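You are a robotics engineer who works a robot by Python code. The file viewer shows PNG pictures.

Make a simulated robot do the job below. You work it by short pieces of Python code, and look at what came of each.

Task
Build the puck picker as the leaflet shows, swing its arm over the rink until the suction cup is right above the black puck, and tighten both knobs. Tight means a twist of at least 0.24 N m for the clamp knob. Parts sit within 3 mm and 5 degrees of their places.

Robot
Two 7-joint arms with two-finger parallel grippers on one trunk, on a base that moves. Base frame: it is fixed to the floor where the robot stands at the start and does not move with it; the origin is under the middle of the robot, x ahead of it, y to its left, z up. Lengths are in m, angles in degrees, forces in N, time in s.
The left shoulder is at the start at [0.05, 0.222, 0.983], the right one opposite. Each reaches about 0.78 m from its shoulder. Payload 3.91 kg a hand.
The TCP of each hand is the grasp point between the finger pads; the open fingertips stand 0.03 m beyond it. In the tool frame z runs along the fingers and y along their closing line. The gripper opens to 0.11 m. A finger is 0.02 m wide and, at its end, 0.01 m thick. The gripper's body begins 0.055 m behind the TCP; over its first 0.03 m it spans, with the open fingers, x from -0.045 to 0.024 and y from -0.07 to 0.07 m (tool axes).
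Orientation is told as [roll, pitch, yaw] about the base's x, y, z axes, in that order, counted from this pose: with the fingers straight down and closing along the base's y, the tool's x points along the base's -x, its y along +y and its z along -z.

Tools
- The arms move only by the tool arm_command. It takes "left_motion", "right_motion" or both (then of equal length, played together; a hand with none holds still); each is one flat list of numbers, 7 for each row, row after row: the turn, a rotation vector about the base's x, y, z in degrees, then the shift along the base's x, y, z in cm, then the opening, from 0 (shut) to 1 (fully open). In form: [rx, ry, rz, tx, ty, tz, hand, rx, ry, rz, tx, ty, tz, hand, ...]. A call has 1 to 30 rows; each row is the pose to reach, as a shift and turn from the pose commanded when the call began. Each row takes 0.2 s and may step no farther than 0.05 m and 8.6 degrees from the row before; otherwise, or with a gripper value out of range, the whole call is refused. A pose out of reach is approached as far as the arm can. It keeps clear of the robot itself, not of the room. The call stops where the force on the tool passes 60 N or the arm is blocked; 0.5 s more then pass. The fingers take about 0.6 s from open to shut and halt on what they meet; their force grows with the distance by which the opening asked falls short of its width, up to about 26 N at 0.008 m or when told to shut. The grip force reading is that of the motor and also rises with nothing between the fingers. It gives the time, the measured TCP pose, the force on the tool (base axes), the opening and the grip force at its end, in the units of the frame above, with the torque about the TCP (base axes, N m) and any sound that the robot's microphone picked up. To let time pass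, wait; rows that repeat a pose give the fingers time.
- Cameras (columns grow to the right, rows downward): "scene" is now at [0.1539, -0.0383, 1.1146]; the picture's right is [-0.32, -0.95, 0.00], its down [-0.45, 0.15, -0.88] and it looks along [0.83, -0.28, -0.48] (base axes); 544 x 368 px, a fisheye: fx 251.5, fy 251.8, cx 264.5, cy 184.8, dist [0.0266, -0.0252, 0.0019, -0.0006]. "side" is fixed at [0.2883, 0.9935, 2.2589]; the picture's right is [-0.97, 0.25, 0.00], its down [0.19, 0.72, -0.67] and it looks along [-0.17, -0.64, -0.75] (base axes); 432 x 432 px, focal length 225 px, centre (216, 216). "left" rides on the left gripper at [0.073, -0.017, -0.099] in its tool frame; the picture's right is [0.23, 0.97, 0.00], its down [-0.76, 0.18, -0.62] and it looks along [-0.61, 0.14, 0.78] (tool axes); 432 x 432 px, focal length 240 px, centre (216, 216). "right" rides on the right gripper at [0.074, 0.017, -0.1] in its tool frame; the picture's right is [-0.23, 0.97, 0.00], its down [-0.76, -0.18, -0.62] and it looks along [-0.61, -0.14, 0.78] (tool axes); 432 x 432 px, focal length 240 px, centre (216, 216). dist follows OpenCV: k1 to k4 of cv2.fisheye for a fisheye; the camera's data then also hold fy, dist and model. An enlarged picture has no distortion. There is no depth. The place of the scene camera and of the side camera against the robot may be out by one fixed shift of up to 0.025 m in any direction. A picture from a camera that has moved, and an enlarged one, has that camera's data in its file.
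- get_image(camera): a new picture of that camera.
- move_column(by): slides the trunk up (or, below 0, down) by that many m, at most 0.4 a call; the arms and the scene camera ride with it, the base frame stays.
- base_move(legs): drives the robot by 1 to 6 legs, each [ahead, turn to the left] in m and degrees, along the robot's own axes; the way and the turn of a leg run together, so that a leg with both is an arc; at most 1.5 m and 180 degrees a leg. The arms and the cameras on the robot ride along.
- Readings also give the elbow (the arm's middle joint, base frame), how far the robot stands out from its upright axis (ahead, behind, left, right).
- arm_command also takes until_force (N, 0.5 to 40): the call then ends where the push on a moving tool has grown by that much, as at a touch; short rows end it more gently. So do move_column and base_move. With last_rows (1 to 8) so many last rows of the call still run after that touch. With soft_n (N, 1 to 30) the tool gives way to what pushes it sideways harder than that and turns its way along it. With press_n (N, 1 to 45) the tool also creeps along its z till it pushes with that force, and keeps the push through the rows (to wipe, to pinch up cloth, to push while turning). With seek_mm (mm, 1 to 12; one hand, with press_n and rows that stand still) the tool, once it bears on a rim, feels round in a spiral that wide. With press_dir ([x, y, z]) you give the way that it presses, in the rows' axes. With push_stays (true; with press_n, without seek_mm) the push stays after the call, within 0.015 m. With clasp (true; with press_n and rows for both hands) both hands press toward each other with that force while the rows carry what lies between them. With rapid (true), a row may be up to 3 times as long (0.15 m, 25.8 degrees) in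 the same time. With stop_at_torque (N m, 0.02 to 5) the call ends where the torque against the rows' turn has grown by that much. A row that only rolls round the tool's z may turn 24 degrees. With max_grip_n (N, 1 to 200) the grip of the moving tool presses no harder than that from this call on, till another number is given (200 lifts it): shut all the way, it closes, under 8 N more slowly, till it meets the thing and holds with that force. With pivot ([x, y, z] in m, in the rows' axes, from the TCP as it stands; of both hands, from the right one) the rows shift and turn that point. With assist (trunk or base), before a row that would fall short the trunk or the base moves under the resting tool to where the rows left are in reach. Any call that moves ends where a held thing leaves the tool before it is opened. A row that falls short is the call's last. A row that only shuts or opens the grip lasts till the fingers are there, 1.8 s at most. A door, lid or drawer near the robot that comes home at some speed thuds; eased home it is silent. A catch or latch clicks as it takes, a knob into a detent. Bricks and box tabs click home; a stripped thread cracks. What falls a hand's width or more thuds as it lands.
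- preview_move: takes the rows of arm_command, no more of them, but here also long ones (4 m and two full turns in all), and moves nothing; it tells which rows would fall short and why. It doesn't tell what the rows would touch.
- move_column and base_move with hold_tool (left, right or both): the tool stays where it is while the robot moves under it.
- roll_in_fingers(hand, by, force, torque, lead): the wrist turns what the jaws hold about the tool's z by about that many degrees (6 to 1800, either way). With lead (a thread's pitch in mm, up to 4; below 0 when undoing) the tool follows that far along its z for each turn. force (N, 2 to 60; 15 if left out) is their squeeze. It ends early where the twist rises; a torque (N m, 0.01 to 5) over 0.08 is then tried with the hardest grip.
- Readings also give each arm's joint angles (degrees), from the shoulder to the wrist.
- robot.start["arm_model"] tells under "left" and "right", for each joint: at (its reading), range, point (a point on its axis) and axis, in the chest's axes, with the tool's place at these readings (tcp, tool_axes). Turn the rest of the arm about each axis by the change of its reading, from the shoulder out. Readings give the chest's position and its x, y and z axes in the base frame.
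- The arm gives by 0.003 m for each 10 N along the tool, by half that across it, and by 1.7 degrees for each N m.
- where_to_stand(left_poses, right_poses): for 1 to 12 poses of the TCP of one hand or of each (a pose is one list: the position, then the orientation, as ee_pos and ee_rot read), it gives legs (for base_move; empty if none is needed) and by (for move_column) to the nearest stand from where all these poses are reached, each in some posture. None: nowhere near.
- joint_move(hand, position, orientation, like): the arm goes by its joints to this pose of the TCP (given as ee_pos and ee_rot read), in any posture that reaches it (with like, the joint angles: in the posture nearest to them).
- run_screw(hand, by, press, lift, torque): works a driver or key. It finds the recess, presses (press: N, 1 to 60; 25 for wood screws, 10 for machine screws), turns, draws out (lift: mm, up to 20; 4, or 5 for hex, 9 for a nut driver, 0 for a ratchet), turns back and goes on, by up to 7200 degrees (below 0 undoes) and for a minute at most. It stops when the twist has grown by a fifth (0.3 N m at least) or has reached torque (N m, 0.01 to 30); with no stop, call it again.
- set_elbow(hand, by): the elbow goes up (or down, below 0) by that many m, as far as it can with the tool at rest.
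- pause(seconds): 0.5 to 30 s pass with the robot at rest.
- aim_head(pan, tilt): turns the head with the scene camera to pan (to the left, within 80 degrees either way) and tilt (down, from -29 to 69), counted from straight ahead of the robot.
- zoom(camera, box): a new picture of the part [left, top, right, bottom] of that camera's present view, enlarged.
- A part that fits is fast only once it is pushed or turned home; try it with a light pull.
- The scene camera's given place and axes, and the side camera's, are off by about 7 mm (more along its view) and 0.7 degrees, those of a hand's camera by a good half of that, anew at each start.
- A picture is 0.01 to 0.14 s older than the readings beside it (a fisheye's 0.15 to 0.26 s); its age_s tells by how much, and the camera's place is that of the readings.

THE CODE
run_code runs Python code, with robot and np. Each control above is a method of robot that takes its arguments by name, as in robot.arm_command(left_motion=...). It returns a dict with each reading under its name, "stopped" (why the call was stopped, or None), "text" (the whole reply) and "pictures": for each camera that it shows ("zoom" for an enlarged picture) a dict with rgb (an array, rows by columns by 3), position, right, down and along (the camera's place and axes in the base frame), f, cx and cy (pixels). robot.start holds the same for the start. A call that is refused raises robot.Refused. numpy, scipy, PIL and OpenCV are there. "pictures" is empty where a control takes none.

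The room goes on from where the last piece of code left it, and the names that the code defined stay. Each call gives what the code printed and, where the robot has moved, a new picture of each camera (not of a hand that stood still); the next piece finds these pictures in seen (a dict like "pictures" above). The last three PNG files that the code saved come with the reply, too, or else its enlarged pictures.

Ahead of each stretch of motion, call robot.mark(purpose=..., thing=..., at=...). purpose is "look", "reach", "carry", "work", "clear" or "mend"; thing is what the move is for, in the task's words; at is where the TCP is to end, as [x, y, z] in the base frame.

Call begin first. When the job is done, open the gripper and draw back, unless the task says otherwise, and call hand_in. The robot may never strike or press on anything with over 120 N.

Request:
begin()

```text
The code runs in /workdir/runs/start0.
time_s: 0.0
left_ee_pos: [0.3408, 0.0015, 1.1196]
left_ee_rot: [0.0, 0.0, 0.0]
left_force: [0.5, 0.2, 0.5]
left_moment: [-0.03, -0.02, 0.0]
left_finger_gap: 0.1098
left_finger_force: 0.1
left_joint angles: [130.0, 8.9, -77.4, 74.3, -53.3, 115.2, -101.5]
left_elbow: [0.2744, 0.2511, 1.1795]
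right_ee_pos: [0.2968, -0.2723, 1.1327]
right_ee_rot: [0.0, 0.0, 0.0]
right_force: [-0.1, 0.1, -0.1]
right_moment: [-0.03, 0.05, 0.01]
right_finger_gap: 0.1098
right_finger_force: 0.0
right_joint angles: [-4.1, 135.4, 44.0, 95.5, -36.4, 111.3, -143.0]
right_elbow: [0.0827, -0.4211, 1.2028]
trunk travel left (down, up): [-0.225, 0.257]
robot x, y, heading: [-0.0004, 0.0019, -0.1]
stands out: [0.386, 0.293, 0.315, 0.496]
chest position: [0.0006, 0.0006, 0.9832]
chest axes: [[1.0, 0.0, 0.0], [0.0, 1.0, 0.0], [0.0, 0.0, 1.0]]
head pan, tilt: [-18.6, 28.6]
at 0 s; pictures: scene, right, left, side
```

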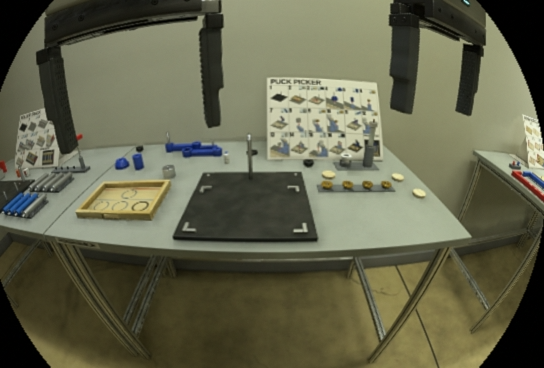

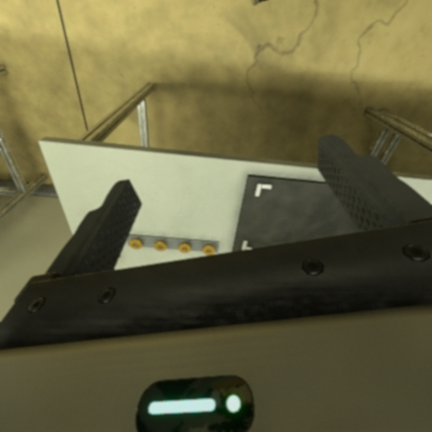

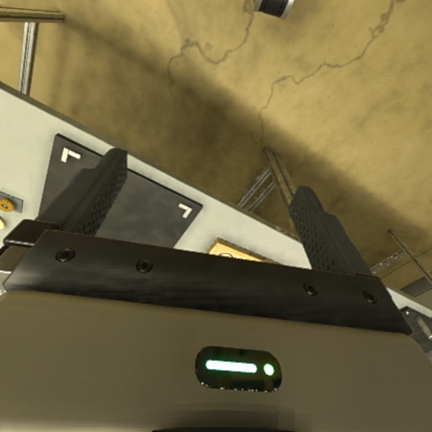

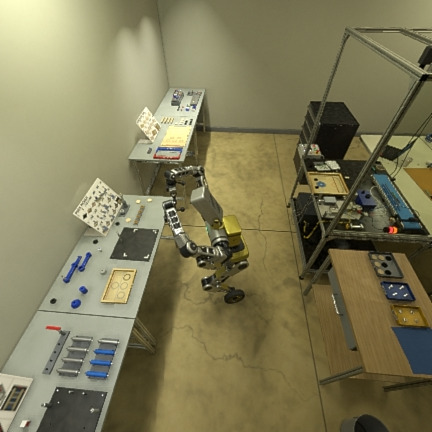

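```python
from PIL import Image
import json
def save(p,name,scale=1):
    im=Image.fromarray(p['rgb'].astype(np.uint8))
    if scale!=1: im=im.resize((int(im.width*scale),int(im.height*scale)),Image.LANCZOS)
    im.save(name)
def Z(cam,box,name=None,scale=1):
    r=robot.zoom(camera=cam,box=box)
    p=r['pictures']['zoom']
    if name: save(p,name,scale)
    return p
z1=Z('scene',[260,70,390,170],'a.png')
print({k:(v if k!='rgb' else v.shape) for k,v in z1.items()})
print(robot.start.keys())
print(robot.start['arm_model'])
print({k:(v if k!='rgb' else v.shape) for k,v in robot.start['pictures']['scene'].items()})
```

```text
{'position': array([ 0.1539, -0.0383,  1.1146]), 'right': array([-0.3188, -0.9478,  0.    ]), 'down': array([-0.4533,  0.1525, -0.8782]), 'along': array([ 0.8324, -0.28  , -0.4783]), 'f': 898.1, 'cx': 17.0, 'cy': 538.7, 'age_s': 0.179, 'rgb': (544, 544, 3)}
dict_keys(['stopped', 'text', 'time_s', 'left_ee_pos', 'left_ee_rot', 'left_force', 'left_moment', 'left_finger_gap', 'left_finger_force', 'left_joint angles', 'left_elbow', 'right_ee_pos', 'right_ee_rot', 'right_force', 'right_moment', 'right_finger_gap', 'right_finger_force', 'right_joint angles', 'right_elbow', 'trunk travel left (down, up)', 'robot x, y, heading', 'stands out', 'chest position', 'chest axes', 'head pan, tilt', 'pictures', 'arm_model'])
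{'left': {'at': [130.0, 8.86, -77.39, 74.33, -53.32, 115.16, -101.48], 'range': [[-66.0, 170.0], [-23.0, 147.0], [-147.0, 147.0], [2.0, 144.0], [-164.0, 164.0], [-115.0, 115.0], [-172.0, 172.0]], 'point': [[0.05, 0.1578, 0.0], [0.05, 0.2222, 0.0], [0.1176, 0.236, 0.0567], [0.2747, 0.2488, 0.1943], [0.3061, 0.1752, 0.2443], [0.3413, 0.0016, 0.3277], [0.3413, 0.0015, 0.2727]], 'axis': [[0.0, -1.0, 0.0], [-0.6428, 0.0, 0.766], [-0.7569, -0.154, -0.6352], [0.6531, -0.2158, -0.7259], [-0.1801, 0.8868, -0.4256], [0.98, 0.1989, -0.0004], [0.0002, 0.0006, 1.0]], 'slides': [False, False, False, False, False, False, False], 'tcp': [0.3413, 0.0014, 0.1377], 'tool_axes': [[-1.0, 0.0002, 0.0002], [0.0002, 1.0, -0.0006], [-0.0002, -0.0006, -1.0]]}, 'right': {'at': [-4.12, 135.44, 43.99, 95.5, -36.43, 111.31, -143.03], 'range': [[-66.0, 170.0], [-23.0, 147.0], [-147.0, 147.0], [2.0, 144.0], [-164.0, 164.0], [-115.0, 115.0], [-172.0, 172.0]], 'point': [[0.05, -0.1578, 0.0], [0.05, -0.2222, 0.0], [0.0546, -0.2849, 0.0635], [0.0803, -0.4211, 0.2202], [0.1513, -0.3826, 0.2687], [0.2971, -0.2729, 0.3401], [0.2971, -0.2729, 0.2851]], 'axis': [[0.0, -1.0, 0.0], [-0.9974, 0.0, 0.0718], [0.0512, -0.7016, 0.7107], [-0.6565, 0.5127, 0.5534], [0.7442, 0.5599, 0.3642], [-0.6013, 0.799, 0.0004], [0.0004, 0.0008, -1.0]], 'slides': [False, False, False, False, False, False, False], 'tcp': [0.2972, -0.2728, 0.1501], 'tool_axes': [[-1.0, 0.0, -0.0004], [0.0, 1.0, 0.0008], [0.0004, 0.0008, -1.0]]}}
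{'position': array([ 0.1539, -0.0383,  1.1146]), 'right': array([-0.3188, -0.9478,  0.    ]), 'down': array([-0.4533,  0.1525, -0.8782]), 'along': array([ 0.8324, -0.28  , -0.4783]), 'f': 251.5, 'cx': 264.5, 'cy': 184.8, 'fy': 251.8, 'dist': array([ 0.0266, -0.0252,  0.0019, -0.0006]), 'model': 'fisheye', 'age_s': 0.179, 'rgb': (368, 544, 3)}
at 0 s; pictures: a.png
```

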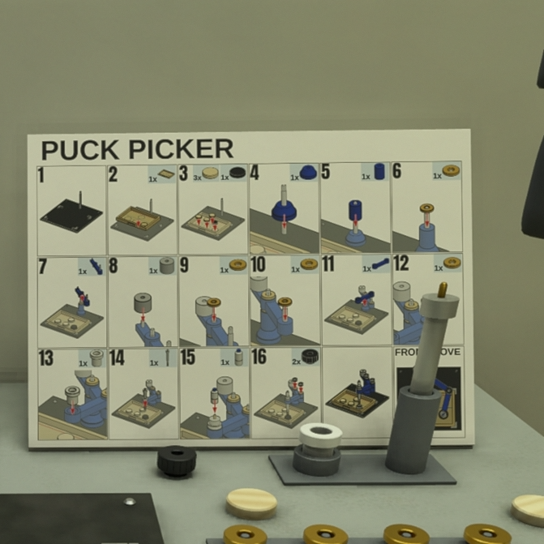

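```python
z=Z('scene',[266,86,310,130],'a.png',2)
z=Z('scene',[303,86,347,130],'b.png',2)
z=Z('scene',[340,88,384,132],'c.png',2)
```

```text
at 0 s; pictures: a.png, b.png, c.png
```

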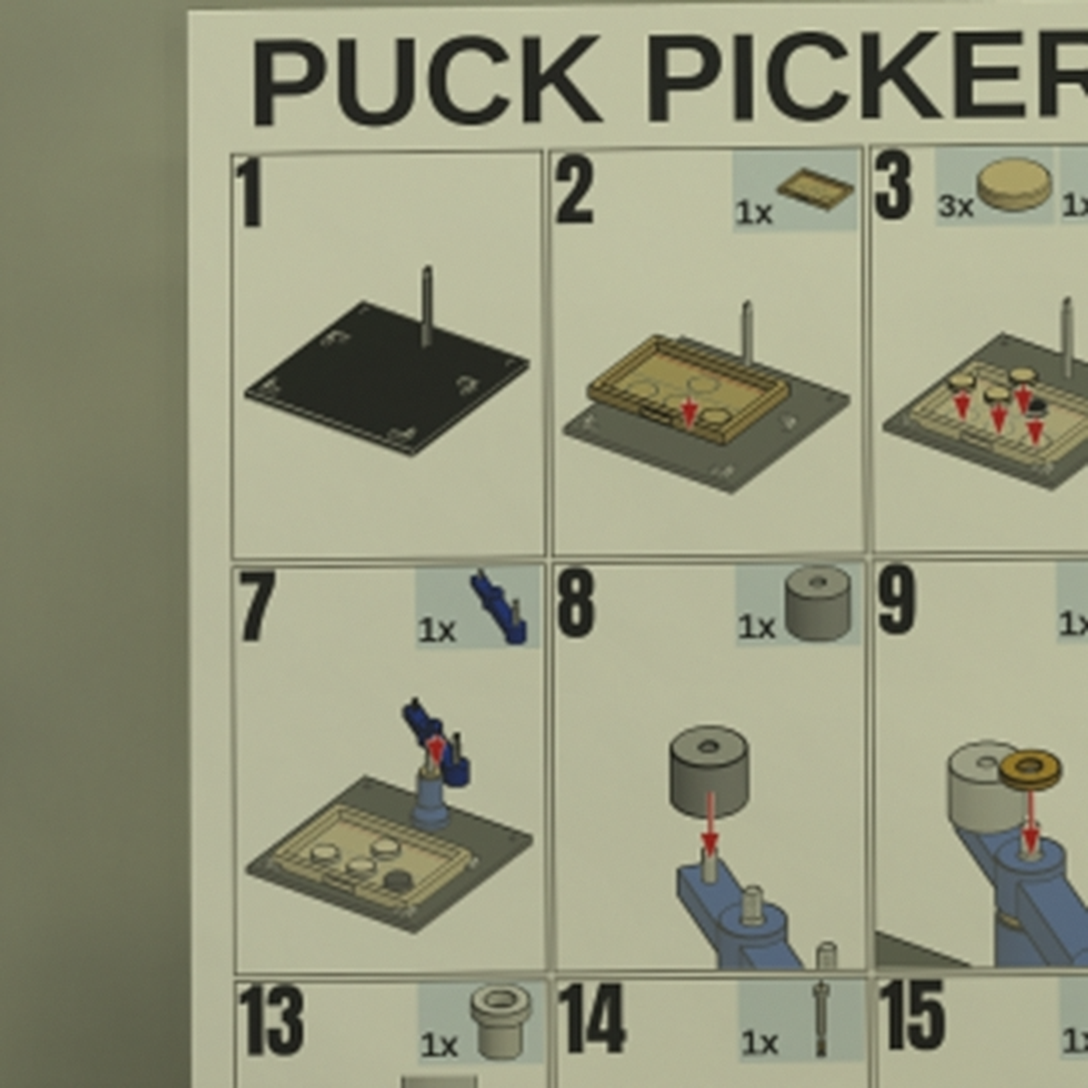

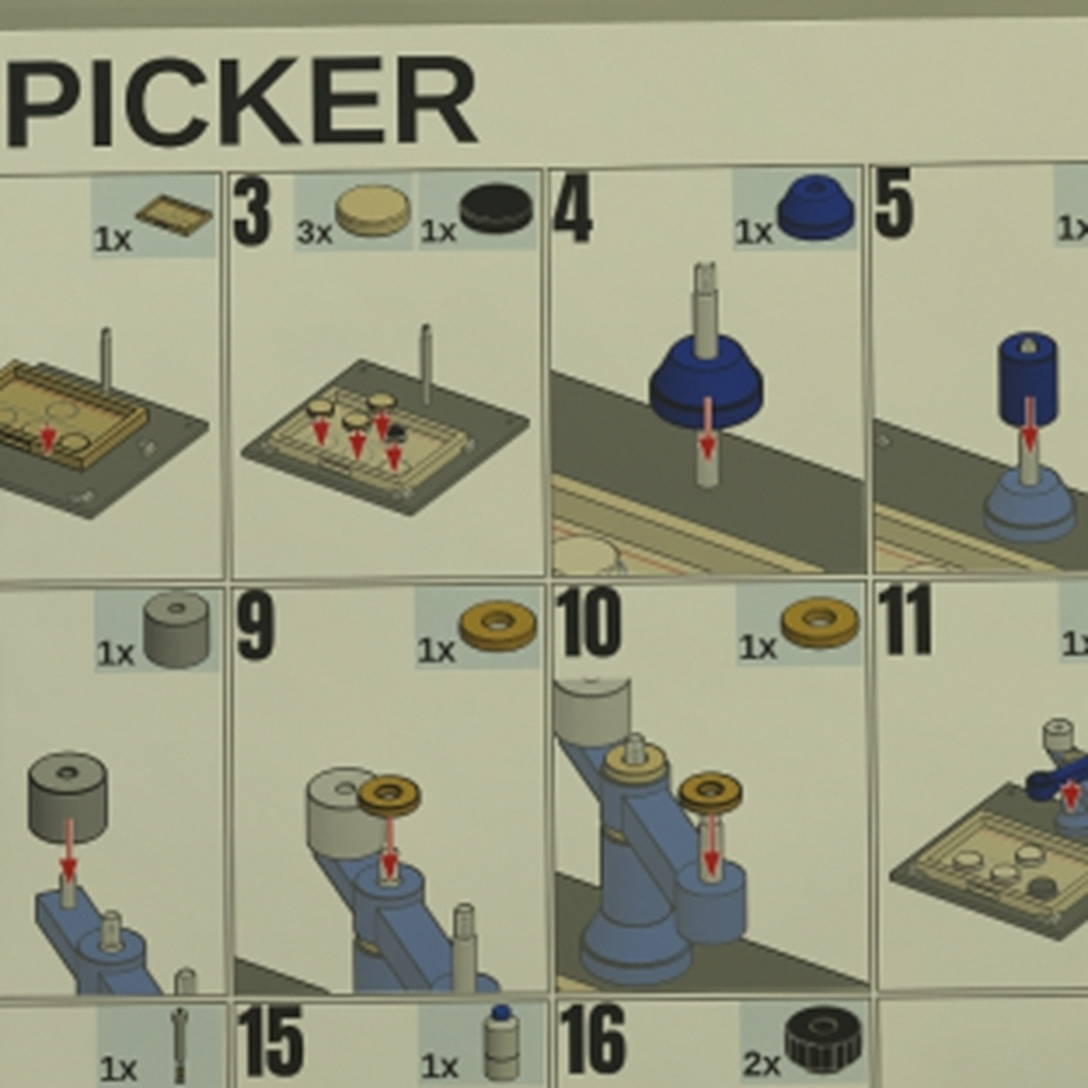

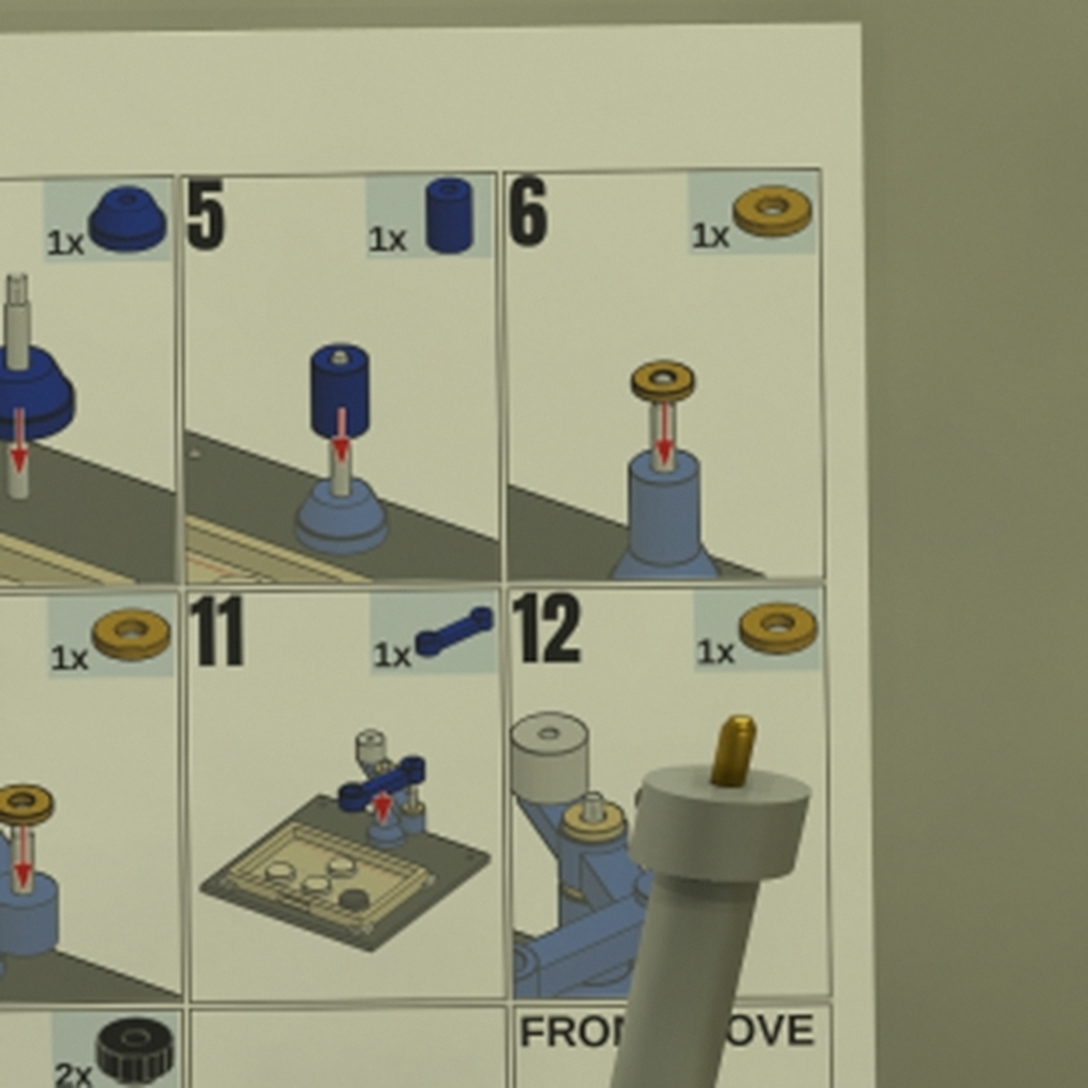

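```python
z=Z('scene',[266,120,310,164],'a.png',2)
z=Z('scene',[303,120,347,164],'b.png',2)
z=Z('scene',[340,120,384,164],'c.png',2)
```

```text
at 0 s; pictures: a.png, b.png, c.png
```

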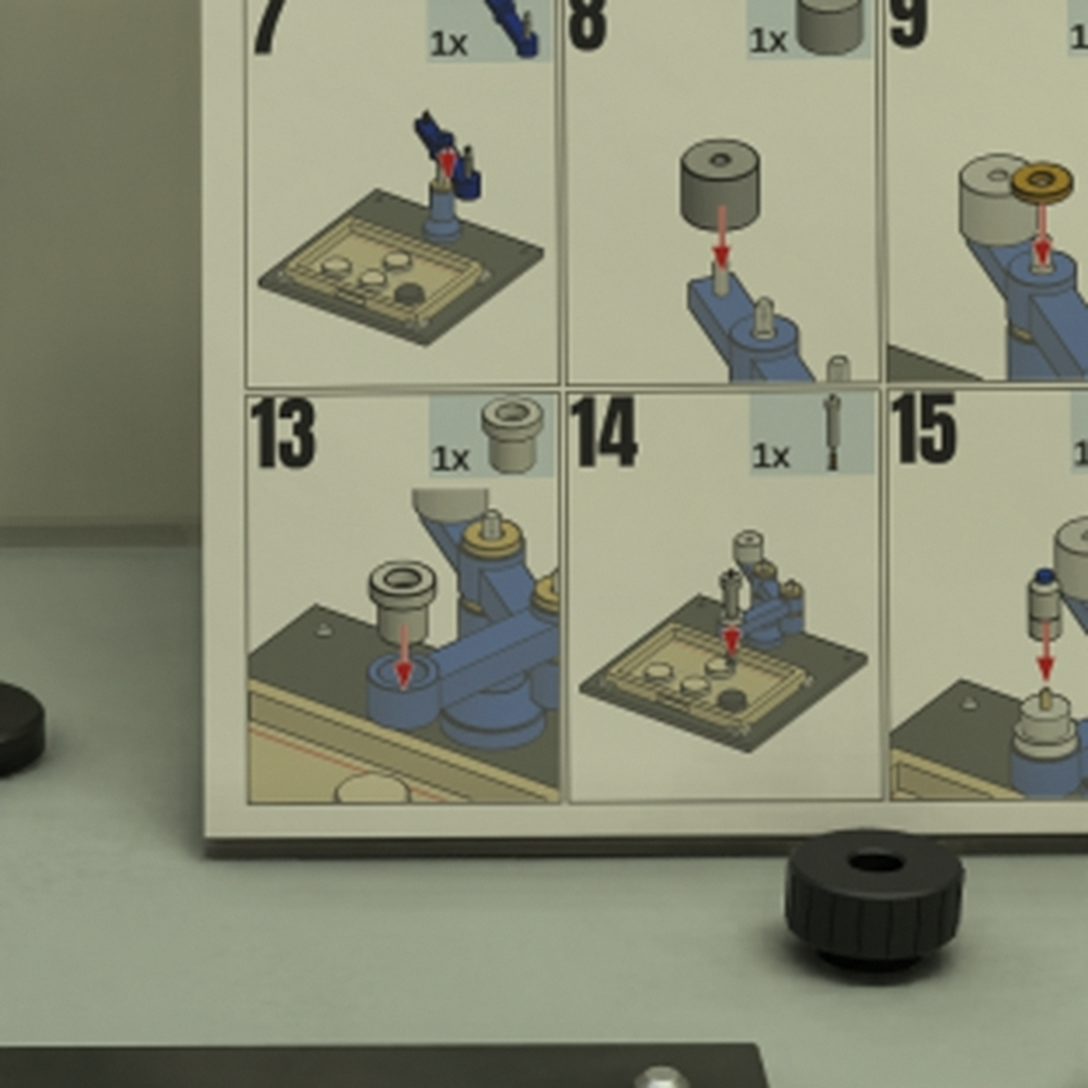

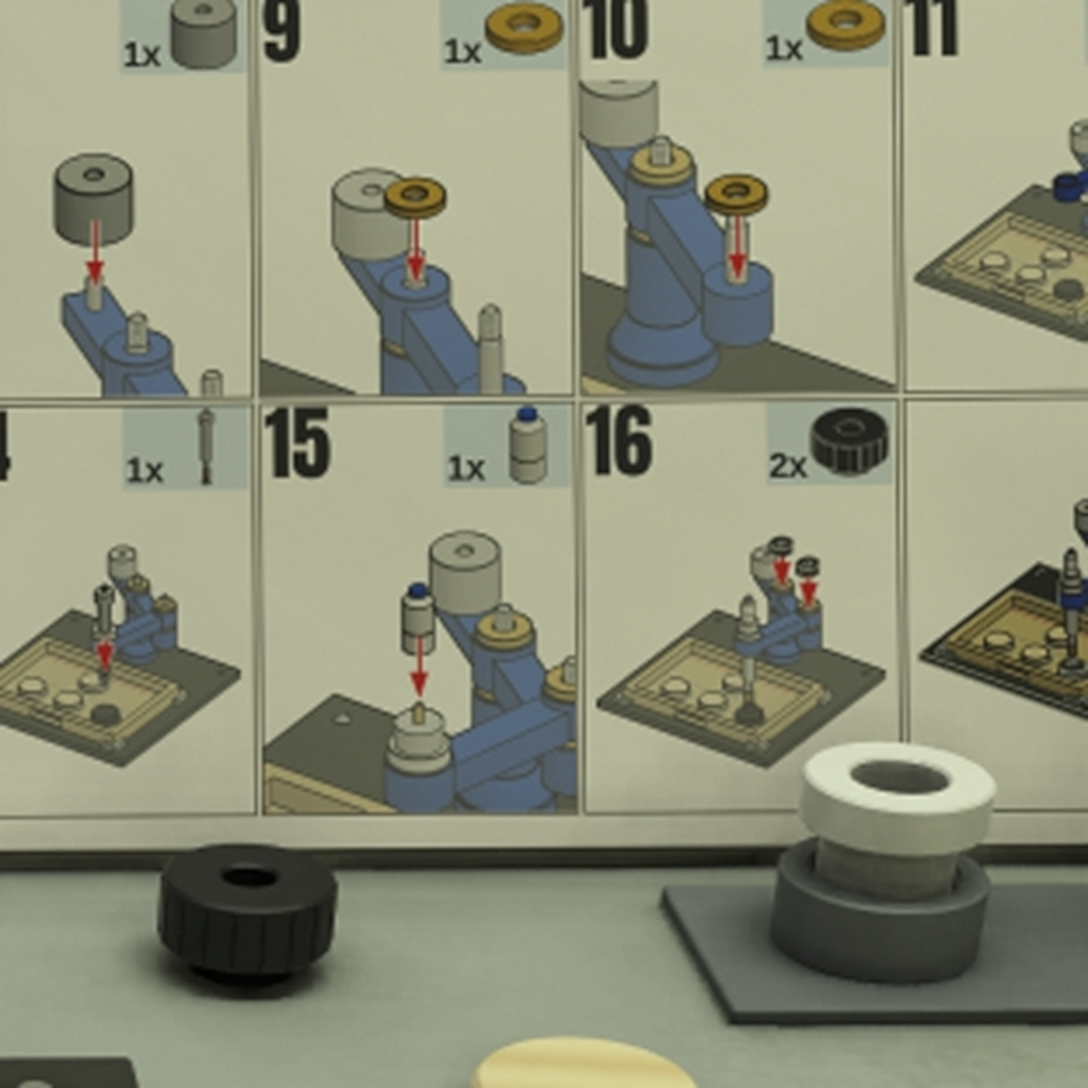

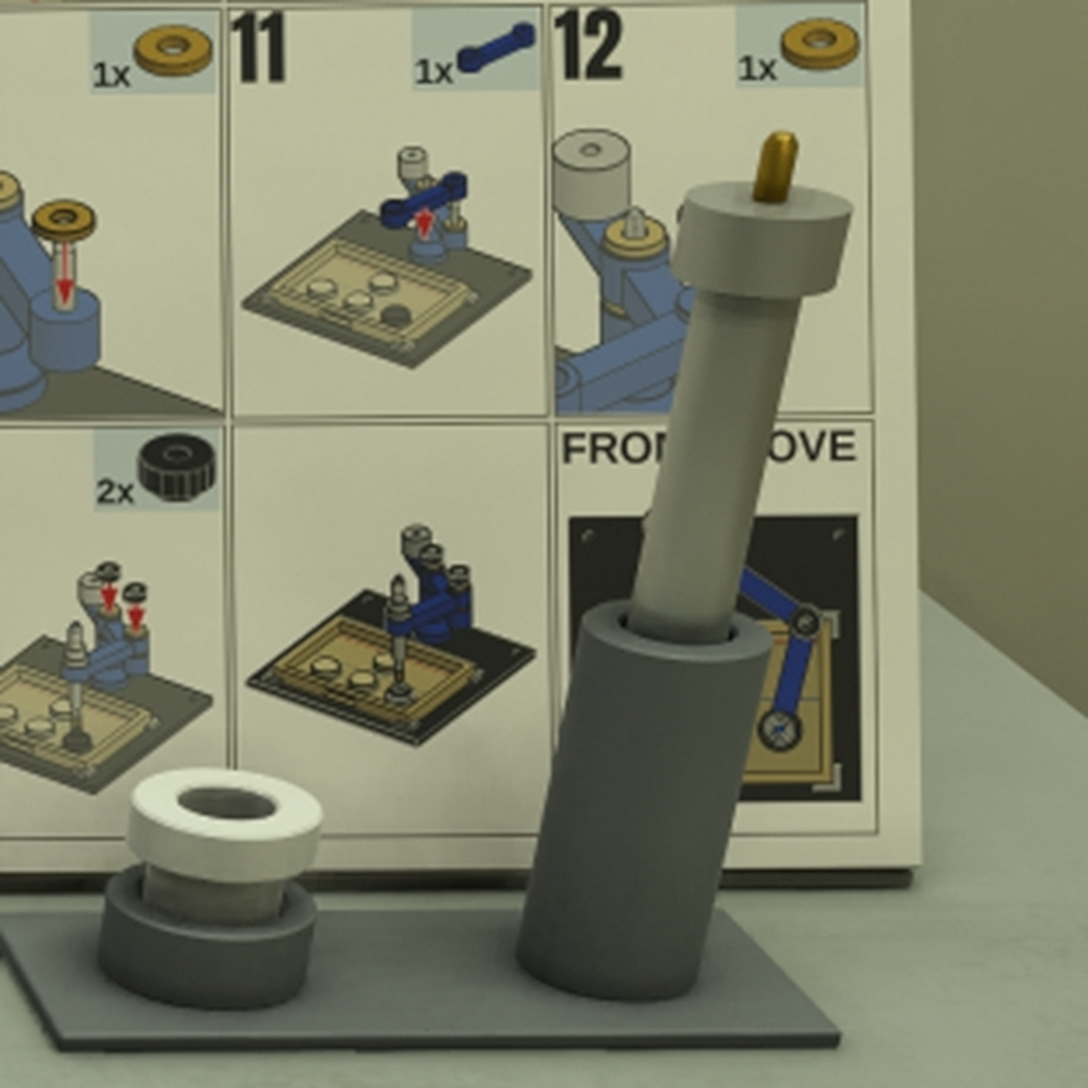

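```python
z=Z('scene',[70,130,190,250],'a.png',2)
z=Z('scene',[155,110,265,220],'b.png',2)
z=Z('scene',[300,120,440,260],'c.png',2)
```

```text
at 0 s; pictures: a.png, b.png, c.png
```

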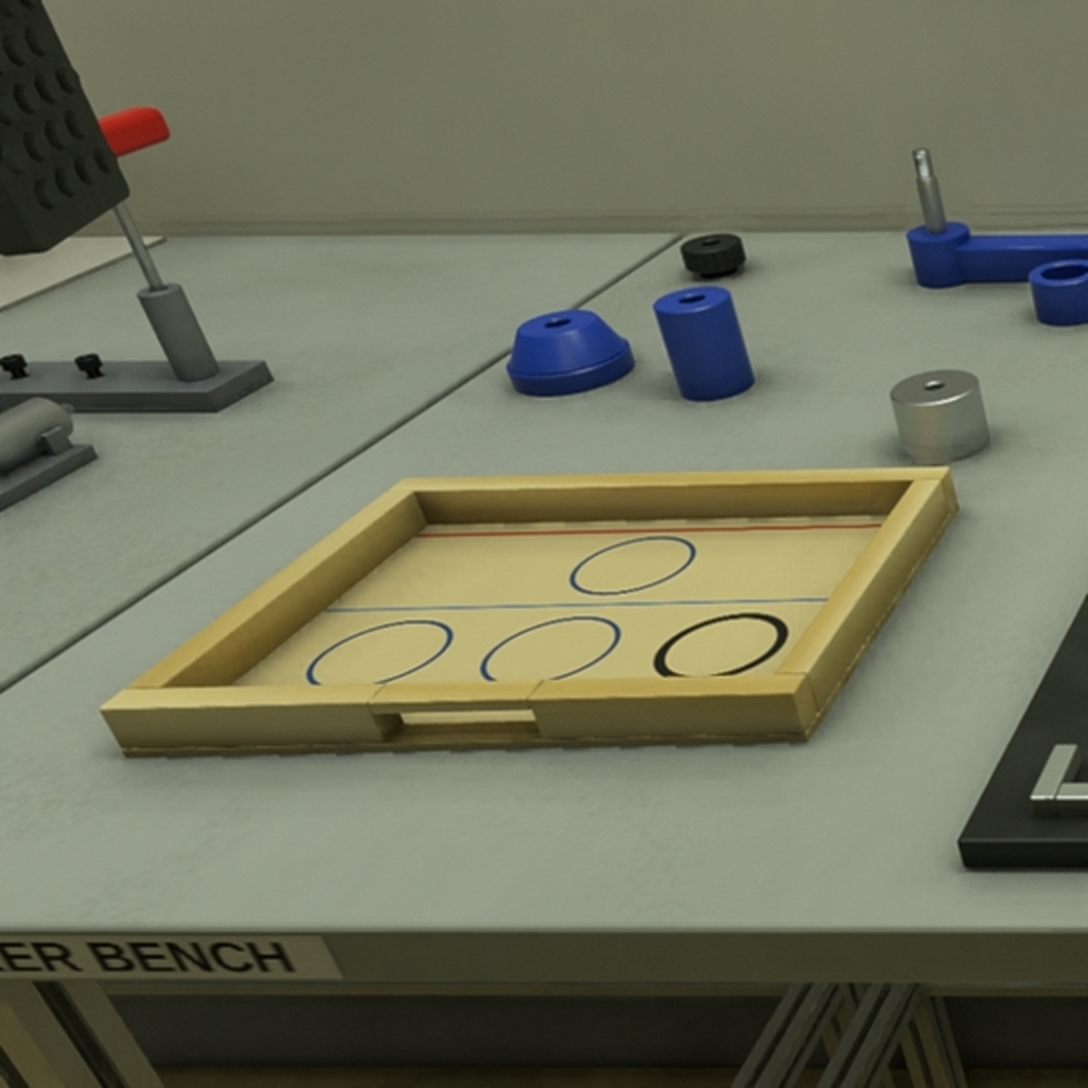

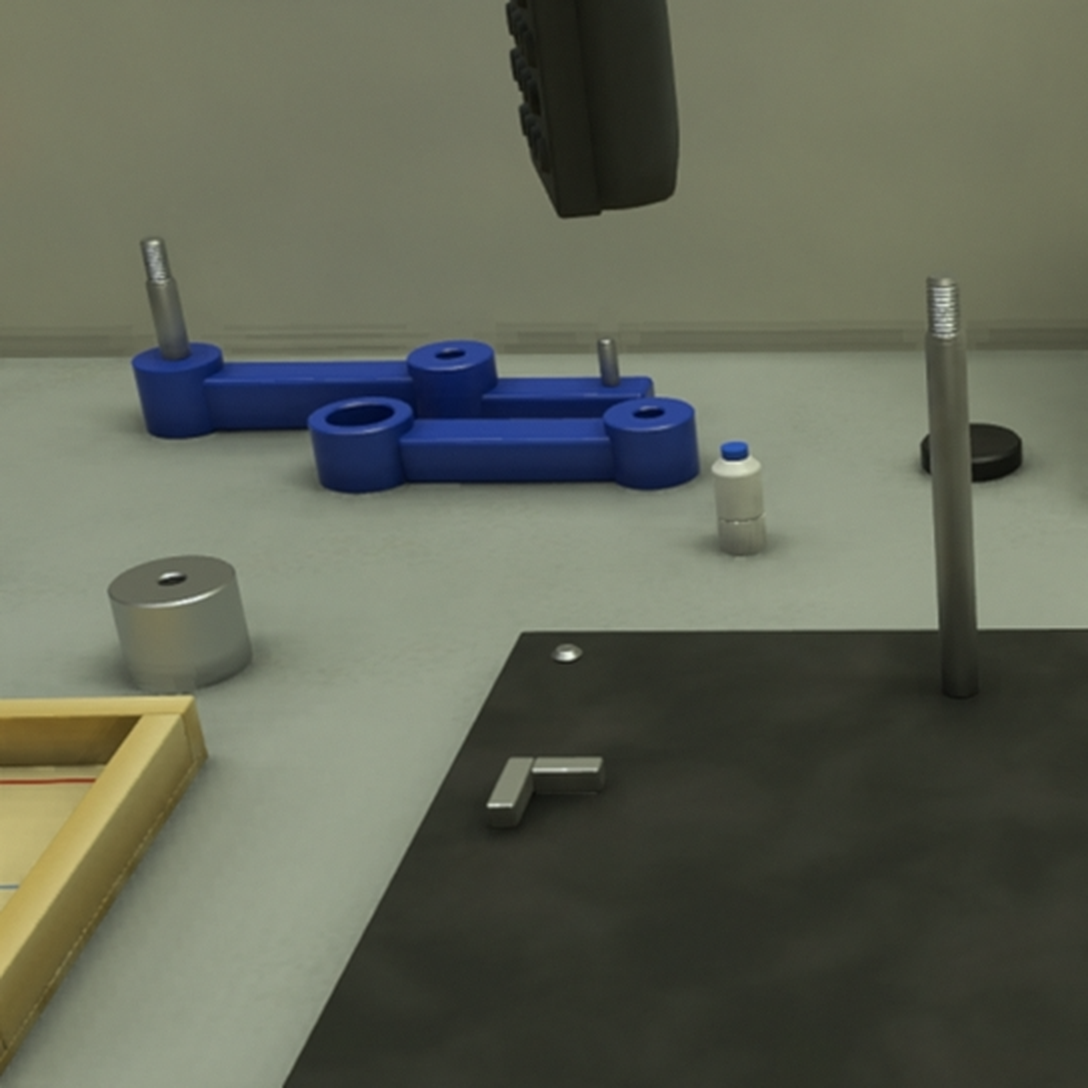

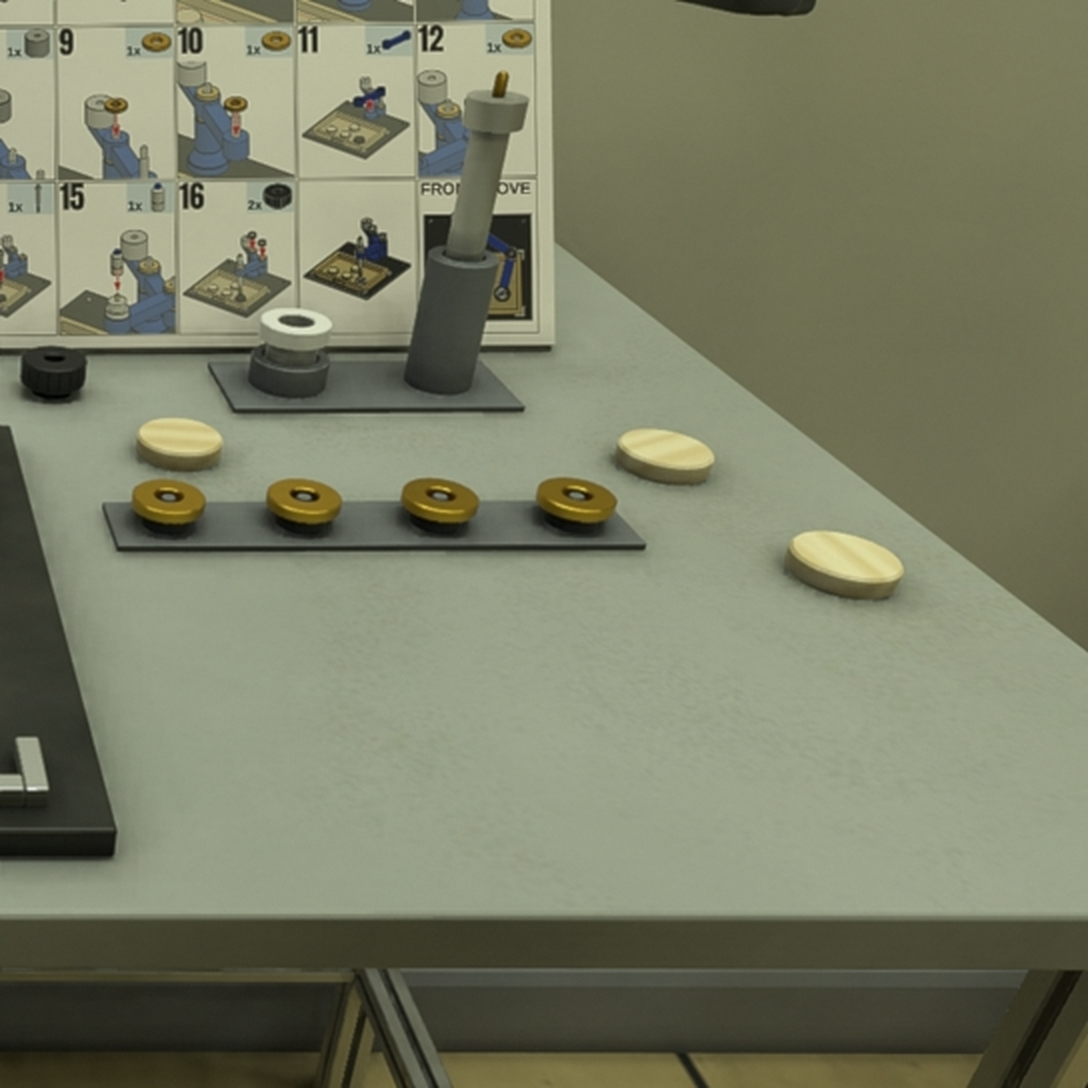

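```python
z=Z('side',[40,170,180,310],'a.png',2)
z=Z('side',[60,170,135,245],'b.png',2)
z=Z('side',[45,235,145,335],'c.png',2)
```

```text
at 0 s; pictures: a.png, b.png, c.png
```

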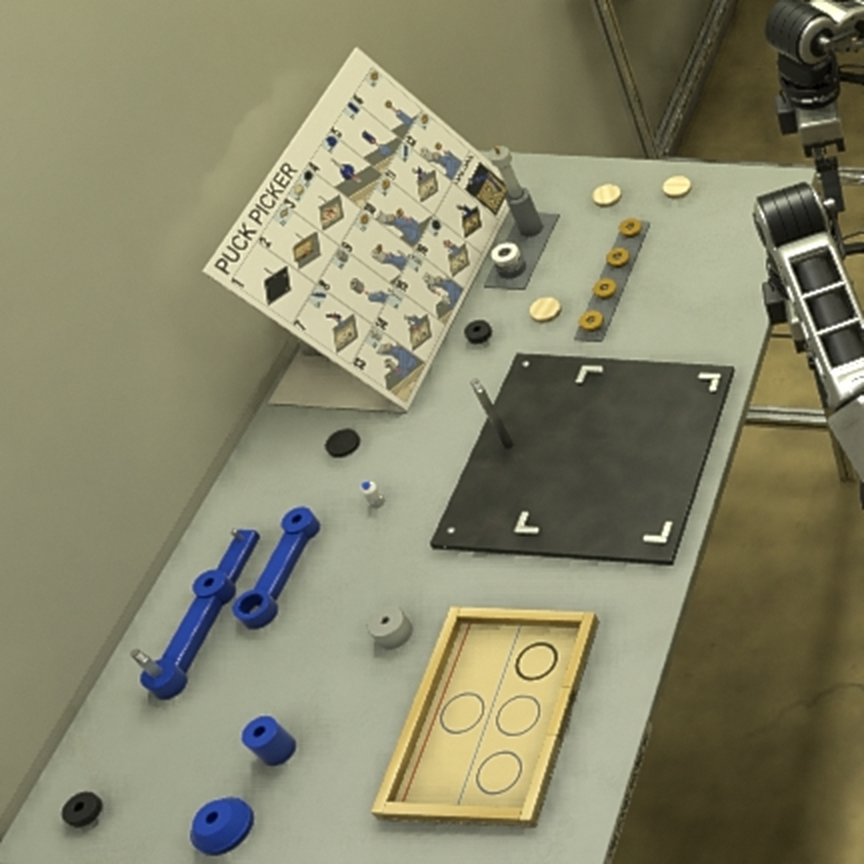

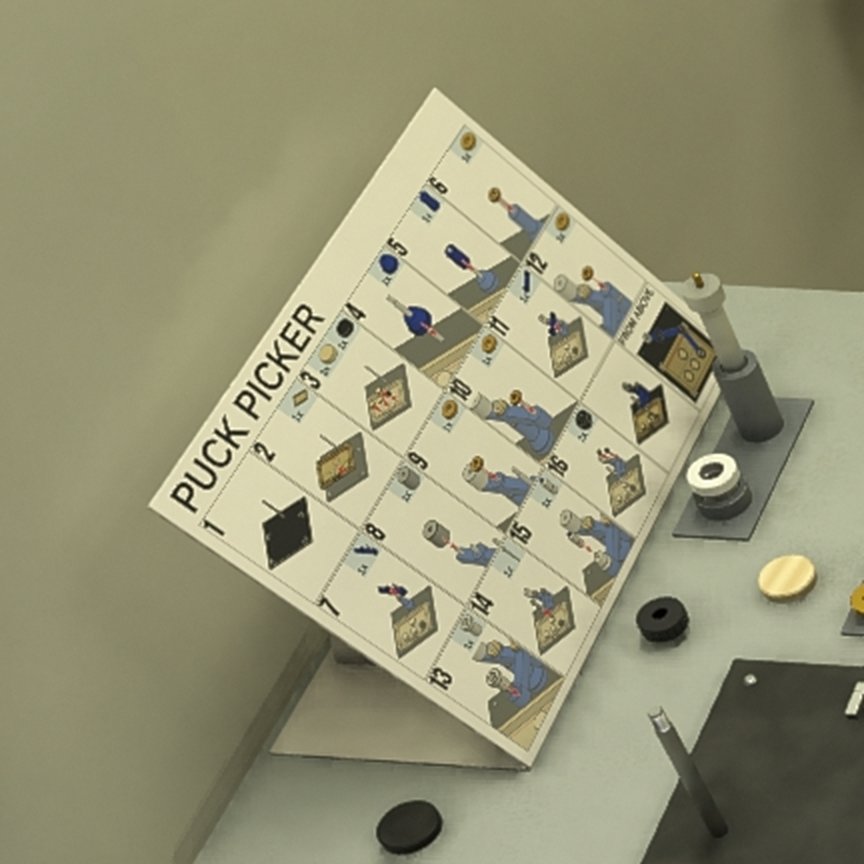

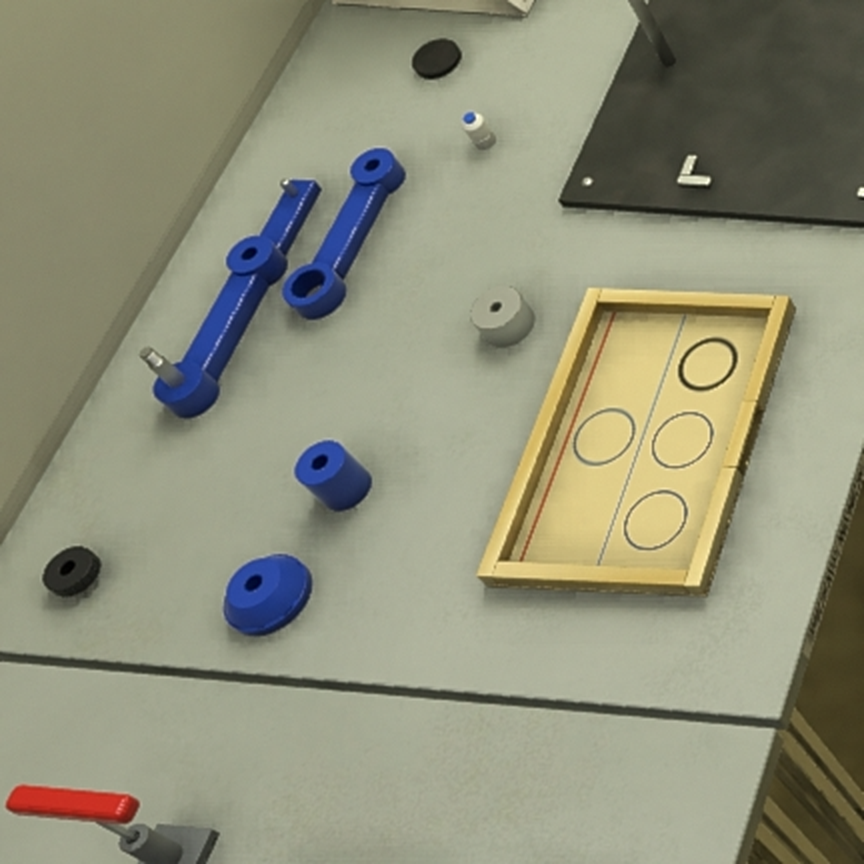

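```python
z=Z('side',[106,186,130,210],'a.png',2)
z=Z('scene',[346,134,382,162],'b.png',2)
z=Z('scene',[266,110,292,136],'c.png',2)
```

```text
at 0 s; pictures: a.png, b.png, c.png
```

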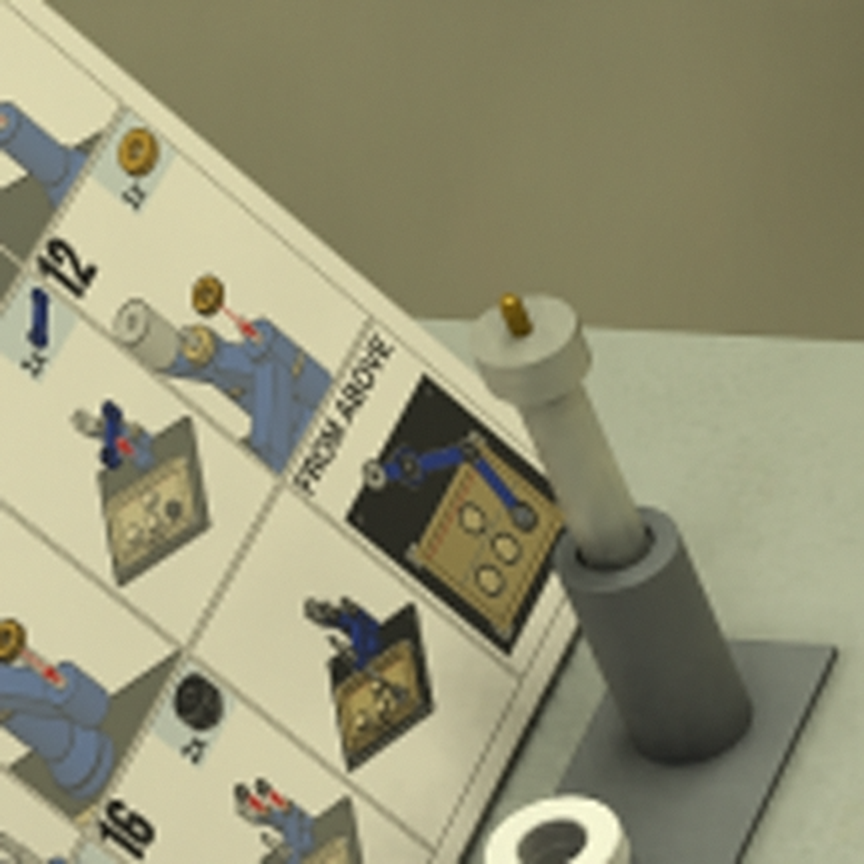

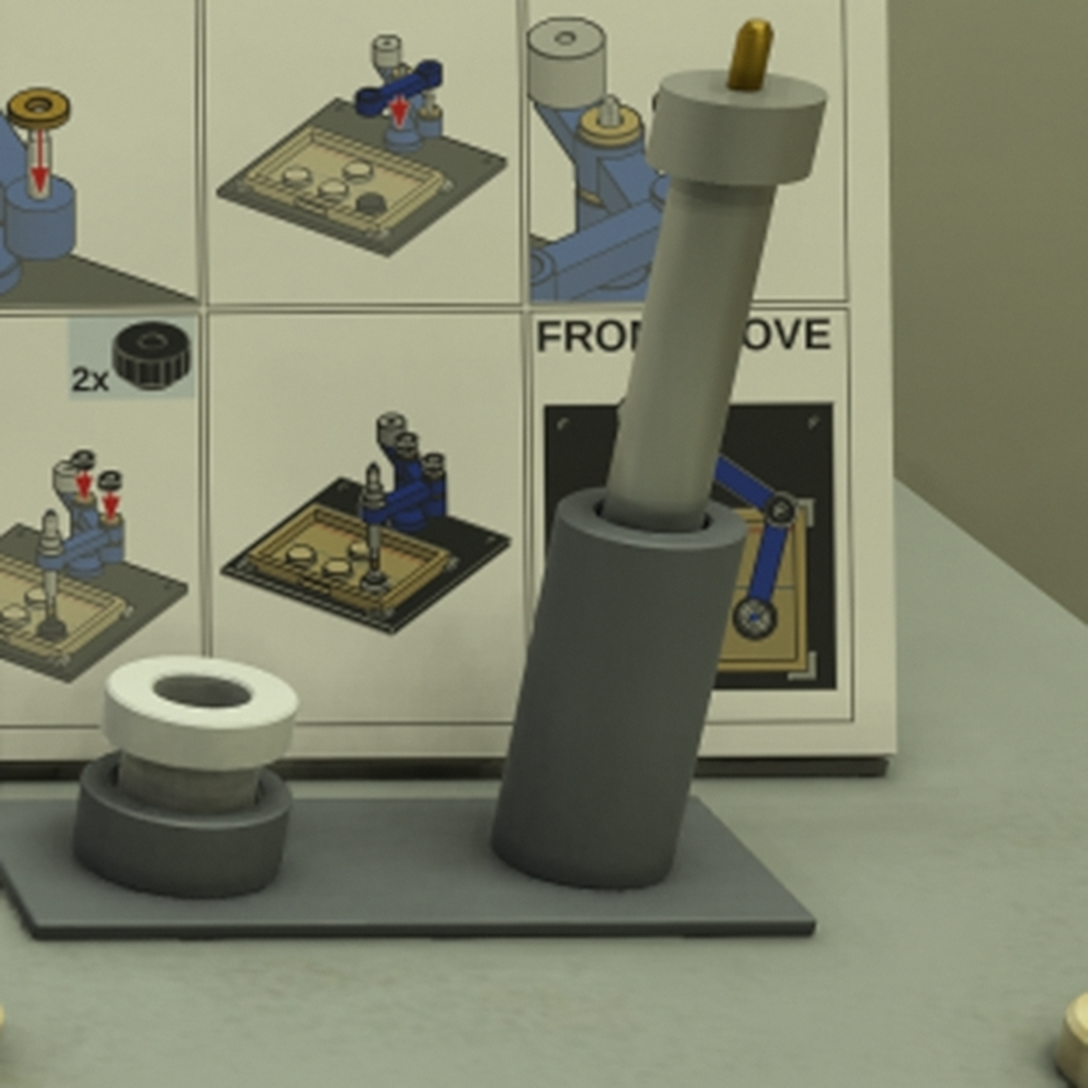

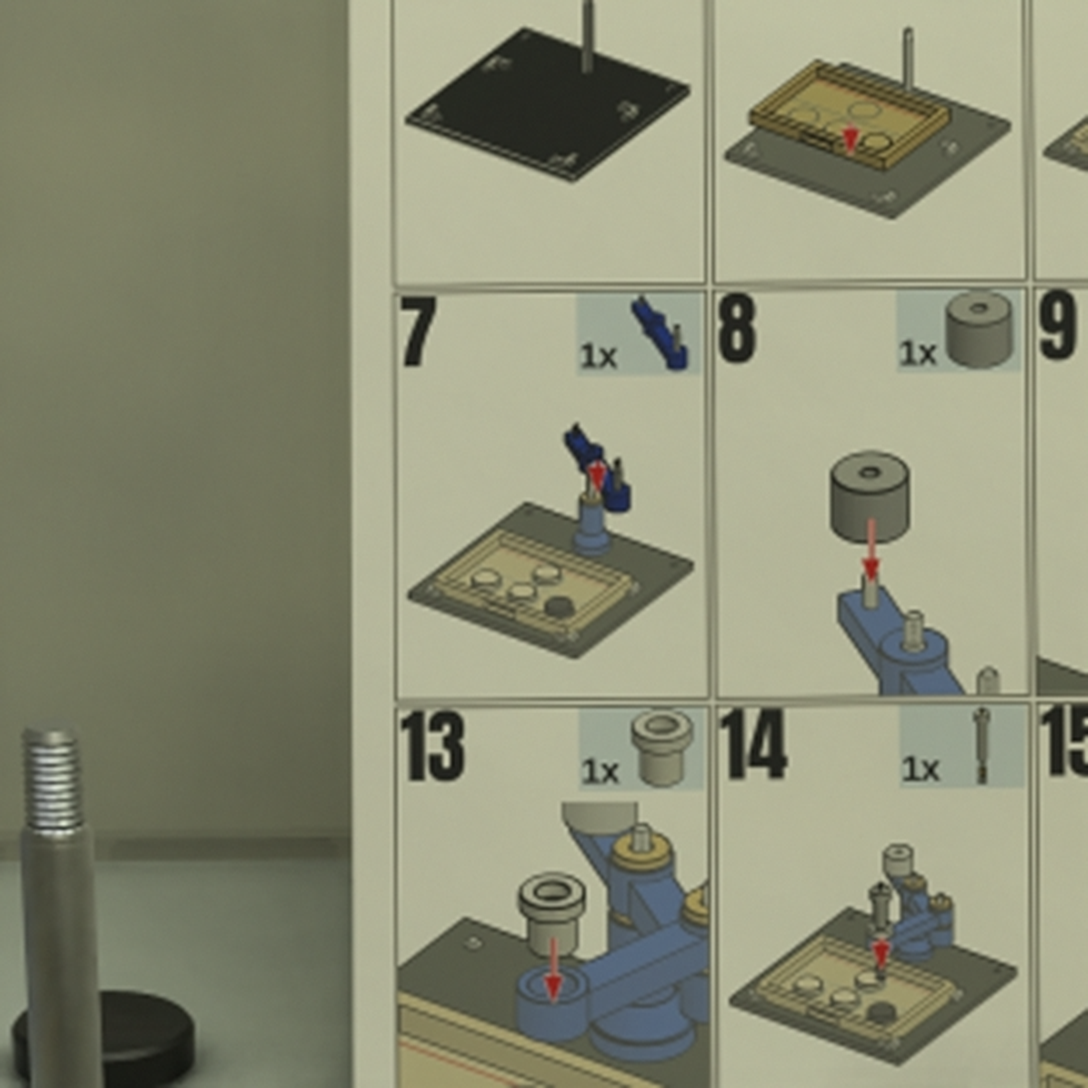

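```python
import cv2
from scipy.spatial.transform import Rotation as Rot
from scipy.optimize import least_squares
np.set_printoptions(precision=4,suppress=True,linewidth=160)
def ray(p,u,v):
    if p.get('model')=='fisheye':
        K=np.array([[p['f'],0,p['cx']],[0,p['fy'],p['cy']],[0,0,1.]])
        q=cv2.fisheye.undistortPoints(np.array([[[u,v]]],float),K,np.array(p['dist'],float).reshape(4,1))[0,0]
        x,y=q
    else:
        x=(u-p['cx'])/p['f']; y=(v-p['cy'])/p.get('fy',p['f'])
    d=np.array(p['right'])*x+np.array(p['down'])*y+np.array(p['along'])
    return np.array(p['position'],float),d/np.linalg.norm(d)
def proj(p,X):
    X=np.atleast_2d(np.array(X,float))-np.array(p['position'])
    c=np.stack([X@p['right'],X@p['down'],X@p['along']],1)
    if p.get('model')=='fisheye':
        r=np.hypot(c[:,0],c[:,1]); th=np.arctan2(r,c[:,2]); k=p['dist']
        td=th*(1+k[0]*th**2+k[1]*th**4+k[2]*th**6+k[3]*th**8)
        return np.stack([p['cx']+p['f']*td*c[:,0]/r,p['cy']+p['fy']*td*c[:,1]/r],1)
    return np.stack([p['cx']+p['f']*c[:,0]/c[:,2],p['cy']+p.get('fy',p['f'])*c[:,1]/c[:,2]],1)
def onz(p,u,v,z):
    o,d=ray(p,u,v); return o+d*(z-o[2])/d[2]
def tri(*rs):
    A=np.zeros((3,3));b=np.zeros(3)
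    for o,d in rs:
        M=np.eye(3)-np.outer(d,d);A+=M;b+=M@o
    X=np.linalg.solve(A,b)
    return X,[round(float(np.linalg.norm(np.cross(X-o,d))),4) for o,d in rs]
P={}
P['s_plate']=Z('scene',[165,110,325,270],'a.png',2)
P['d_plate']=Z('side',[100,210,170,280],'b.png',2)
for k in P: print({kk:(v if kk!='rgb' else v.shape) for kk,v in P[k].items()})
```

```text
{'position': array([ 0.1539, -0.0383,  1.1146]), 'right': array([-0.3188, -0.9478,  0.    ]), 'down': array([-0.4533,  0.1525, -0.8782]), 'along': array([ 0.8324, -0.28  , -0.4783]), 'f': 785.7, 'cx': 342.1, 'cy': 253.0, 'age_s': 0.179, 'rgb': (544, 544, 3)}
{'position': array([0.2883, 0.9935, 2.2589]), 'right': array([-0.9676,  0.2524,  0.    ]), 'down': array([ 0.1882,  0.7215, -0.6664]), 'along': array([-0.1682, -0.6448, -0.7456]), 'f': 1390.5, 'cx': 715.9, 'cy': 37.0, 'age_s': 0.112, 'rgb': (432, 432, 3)}
at 0 s; pictures: a.png, b.png
```

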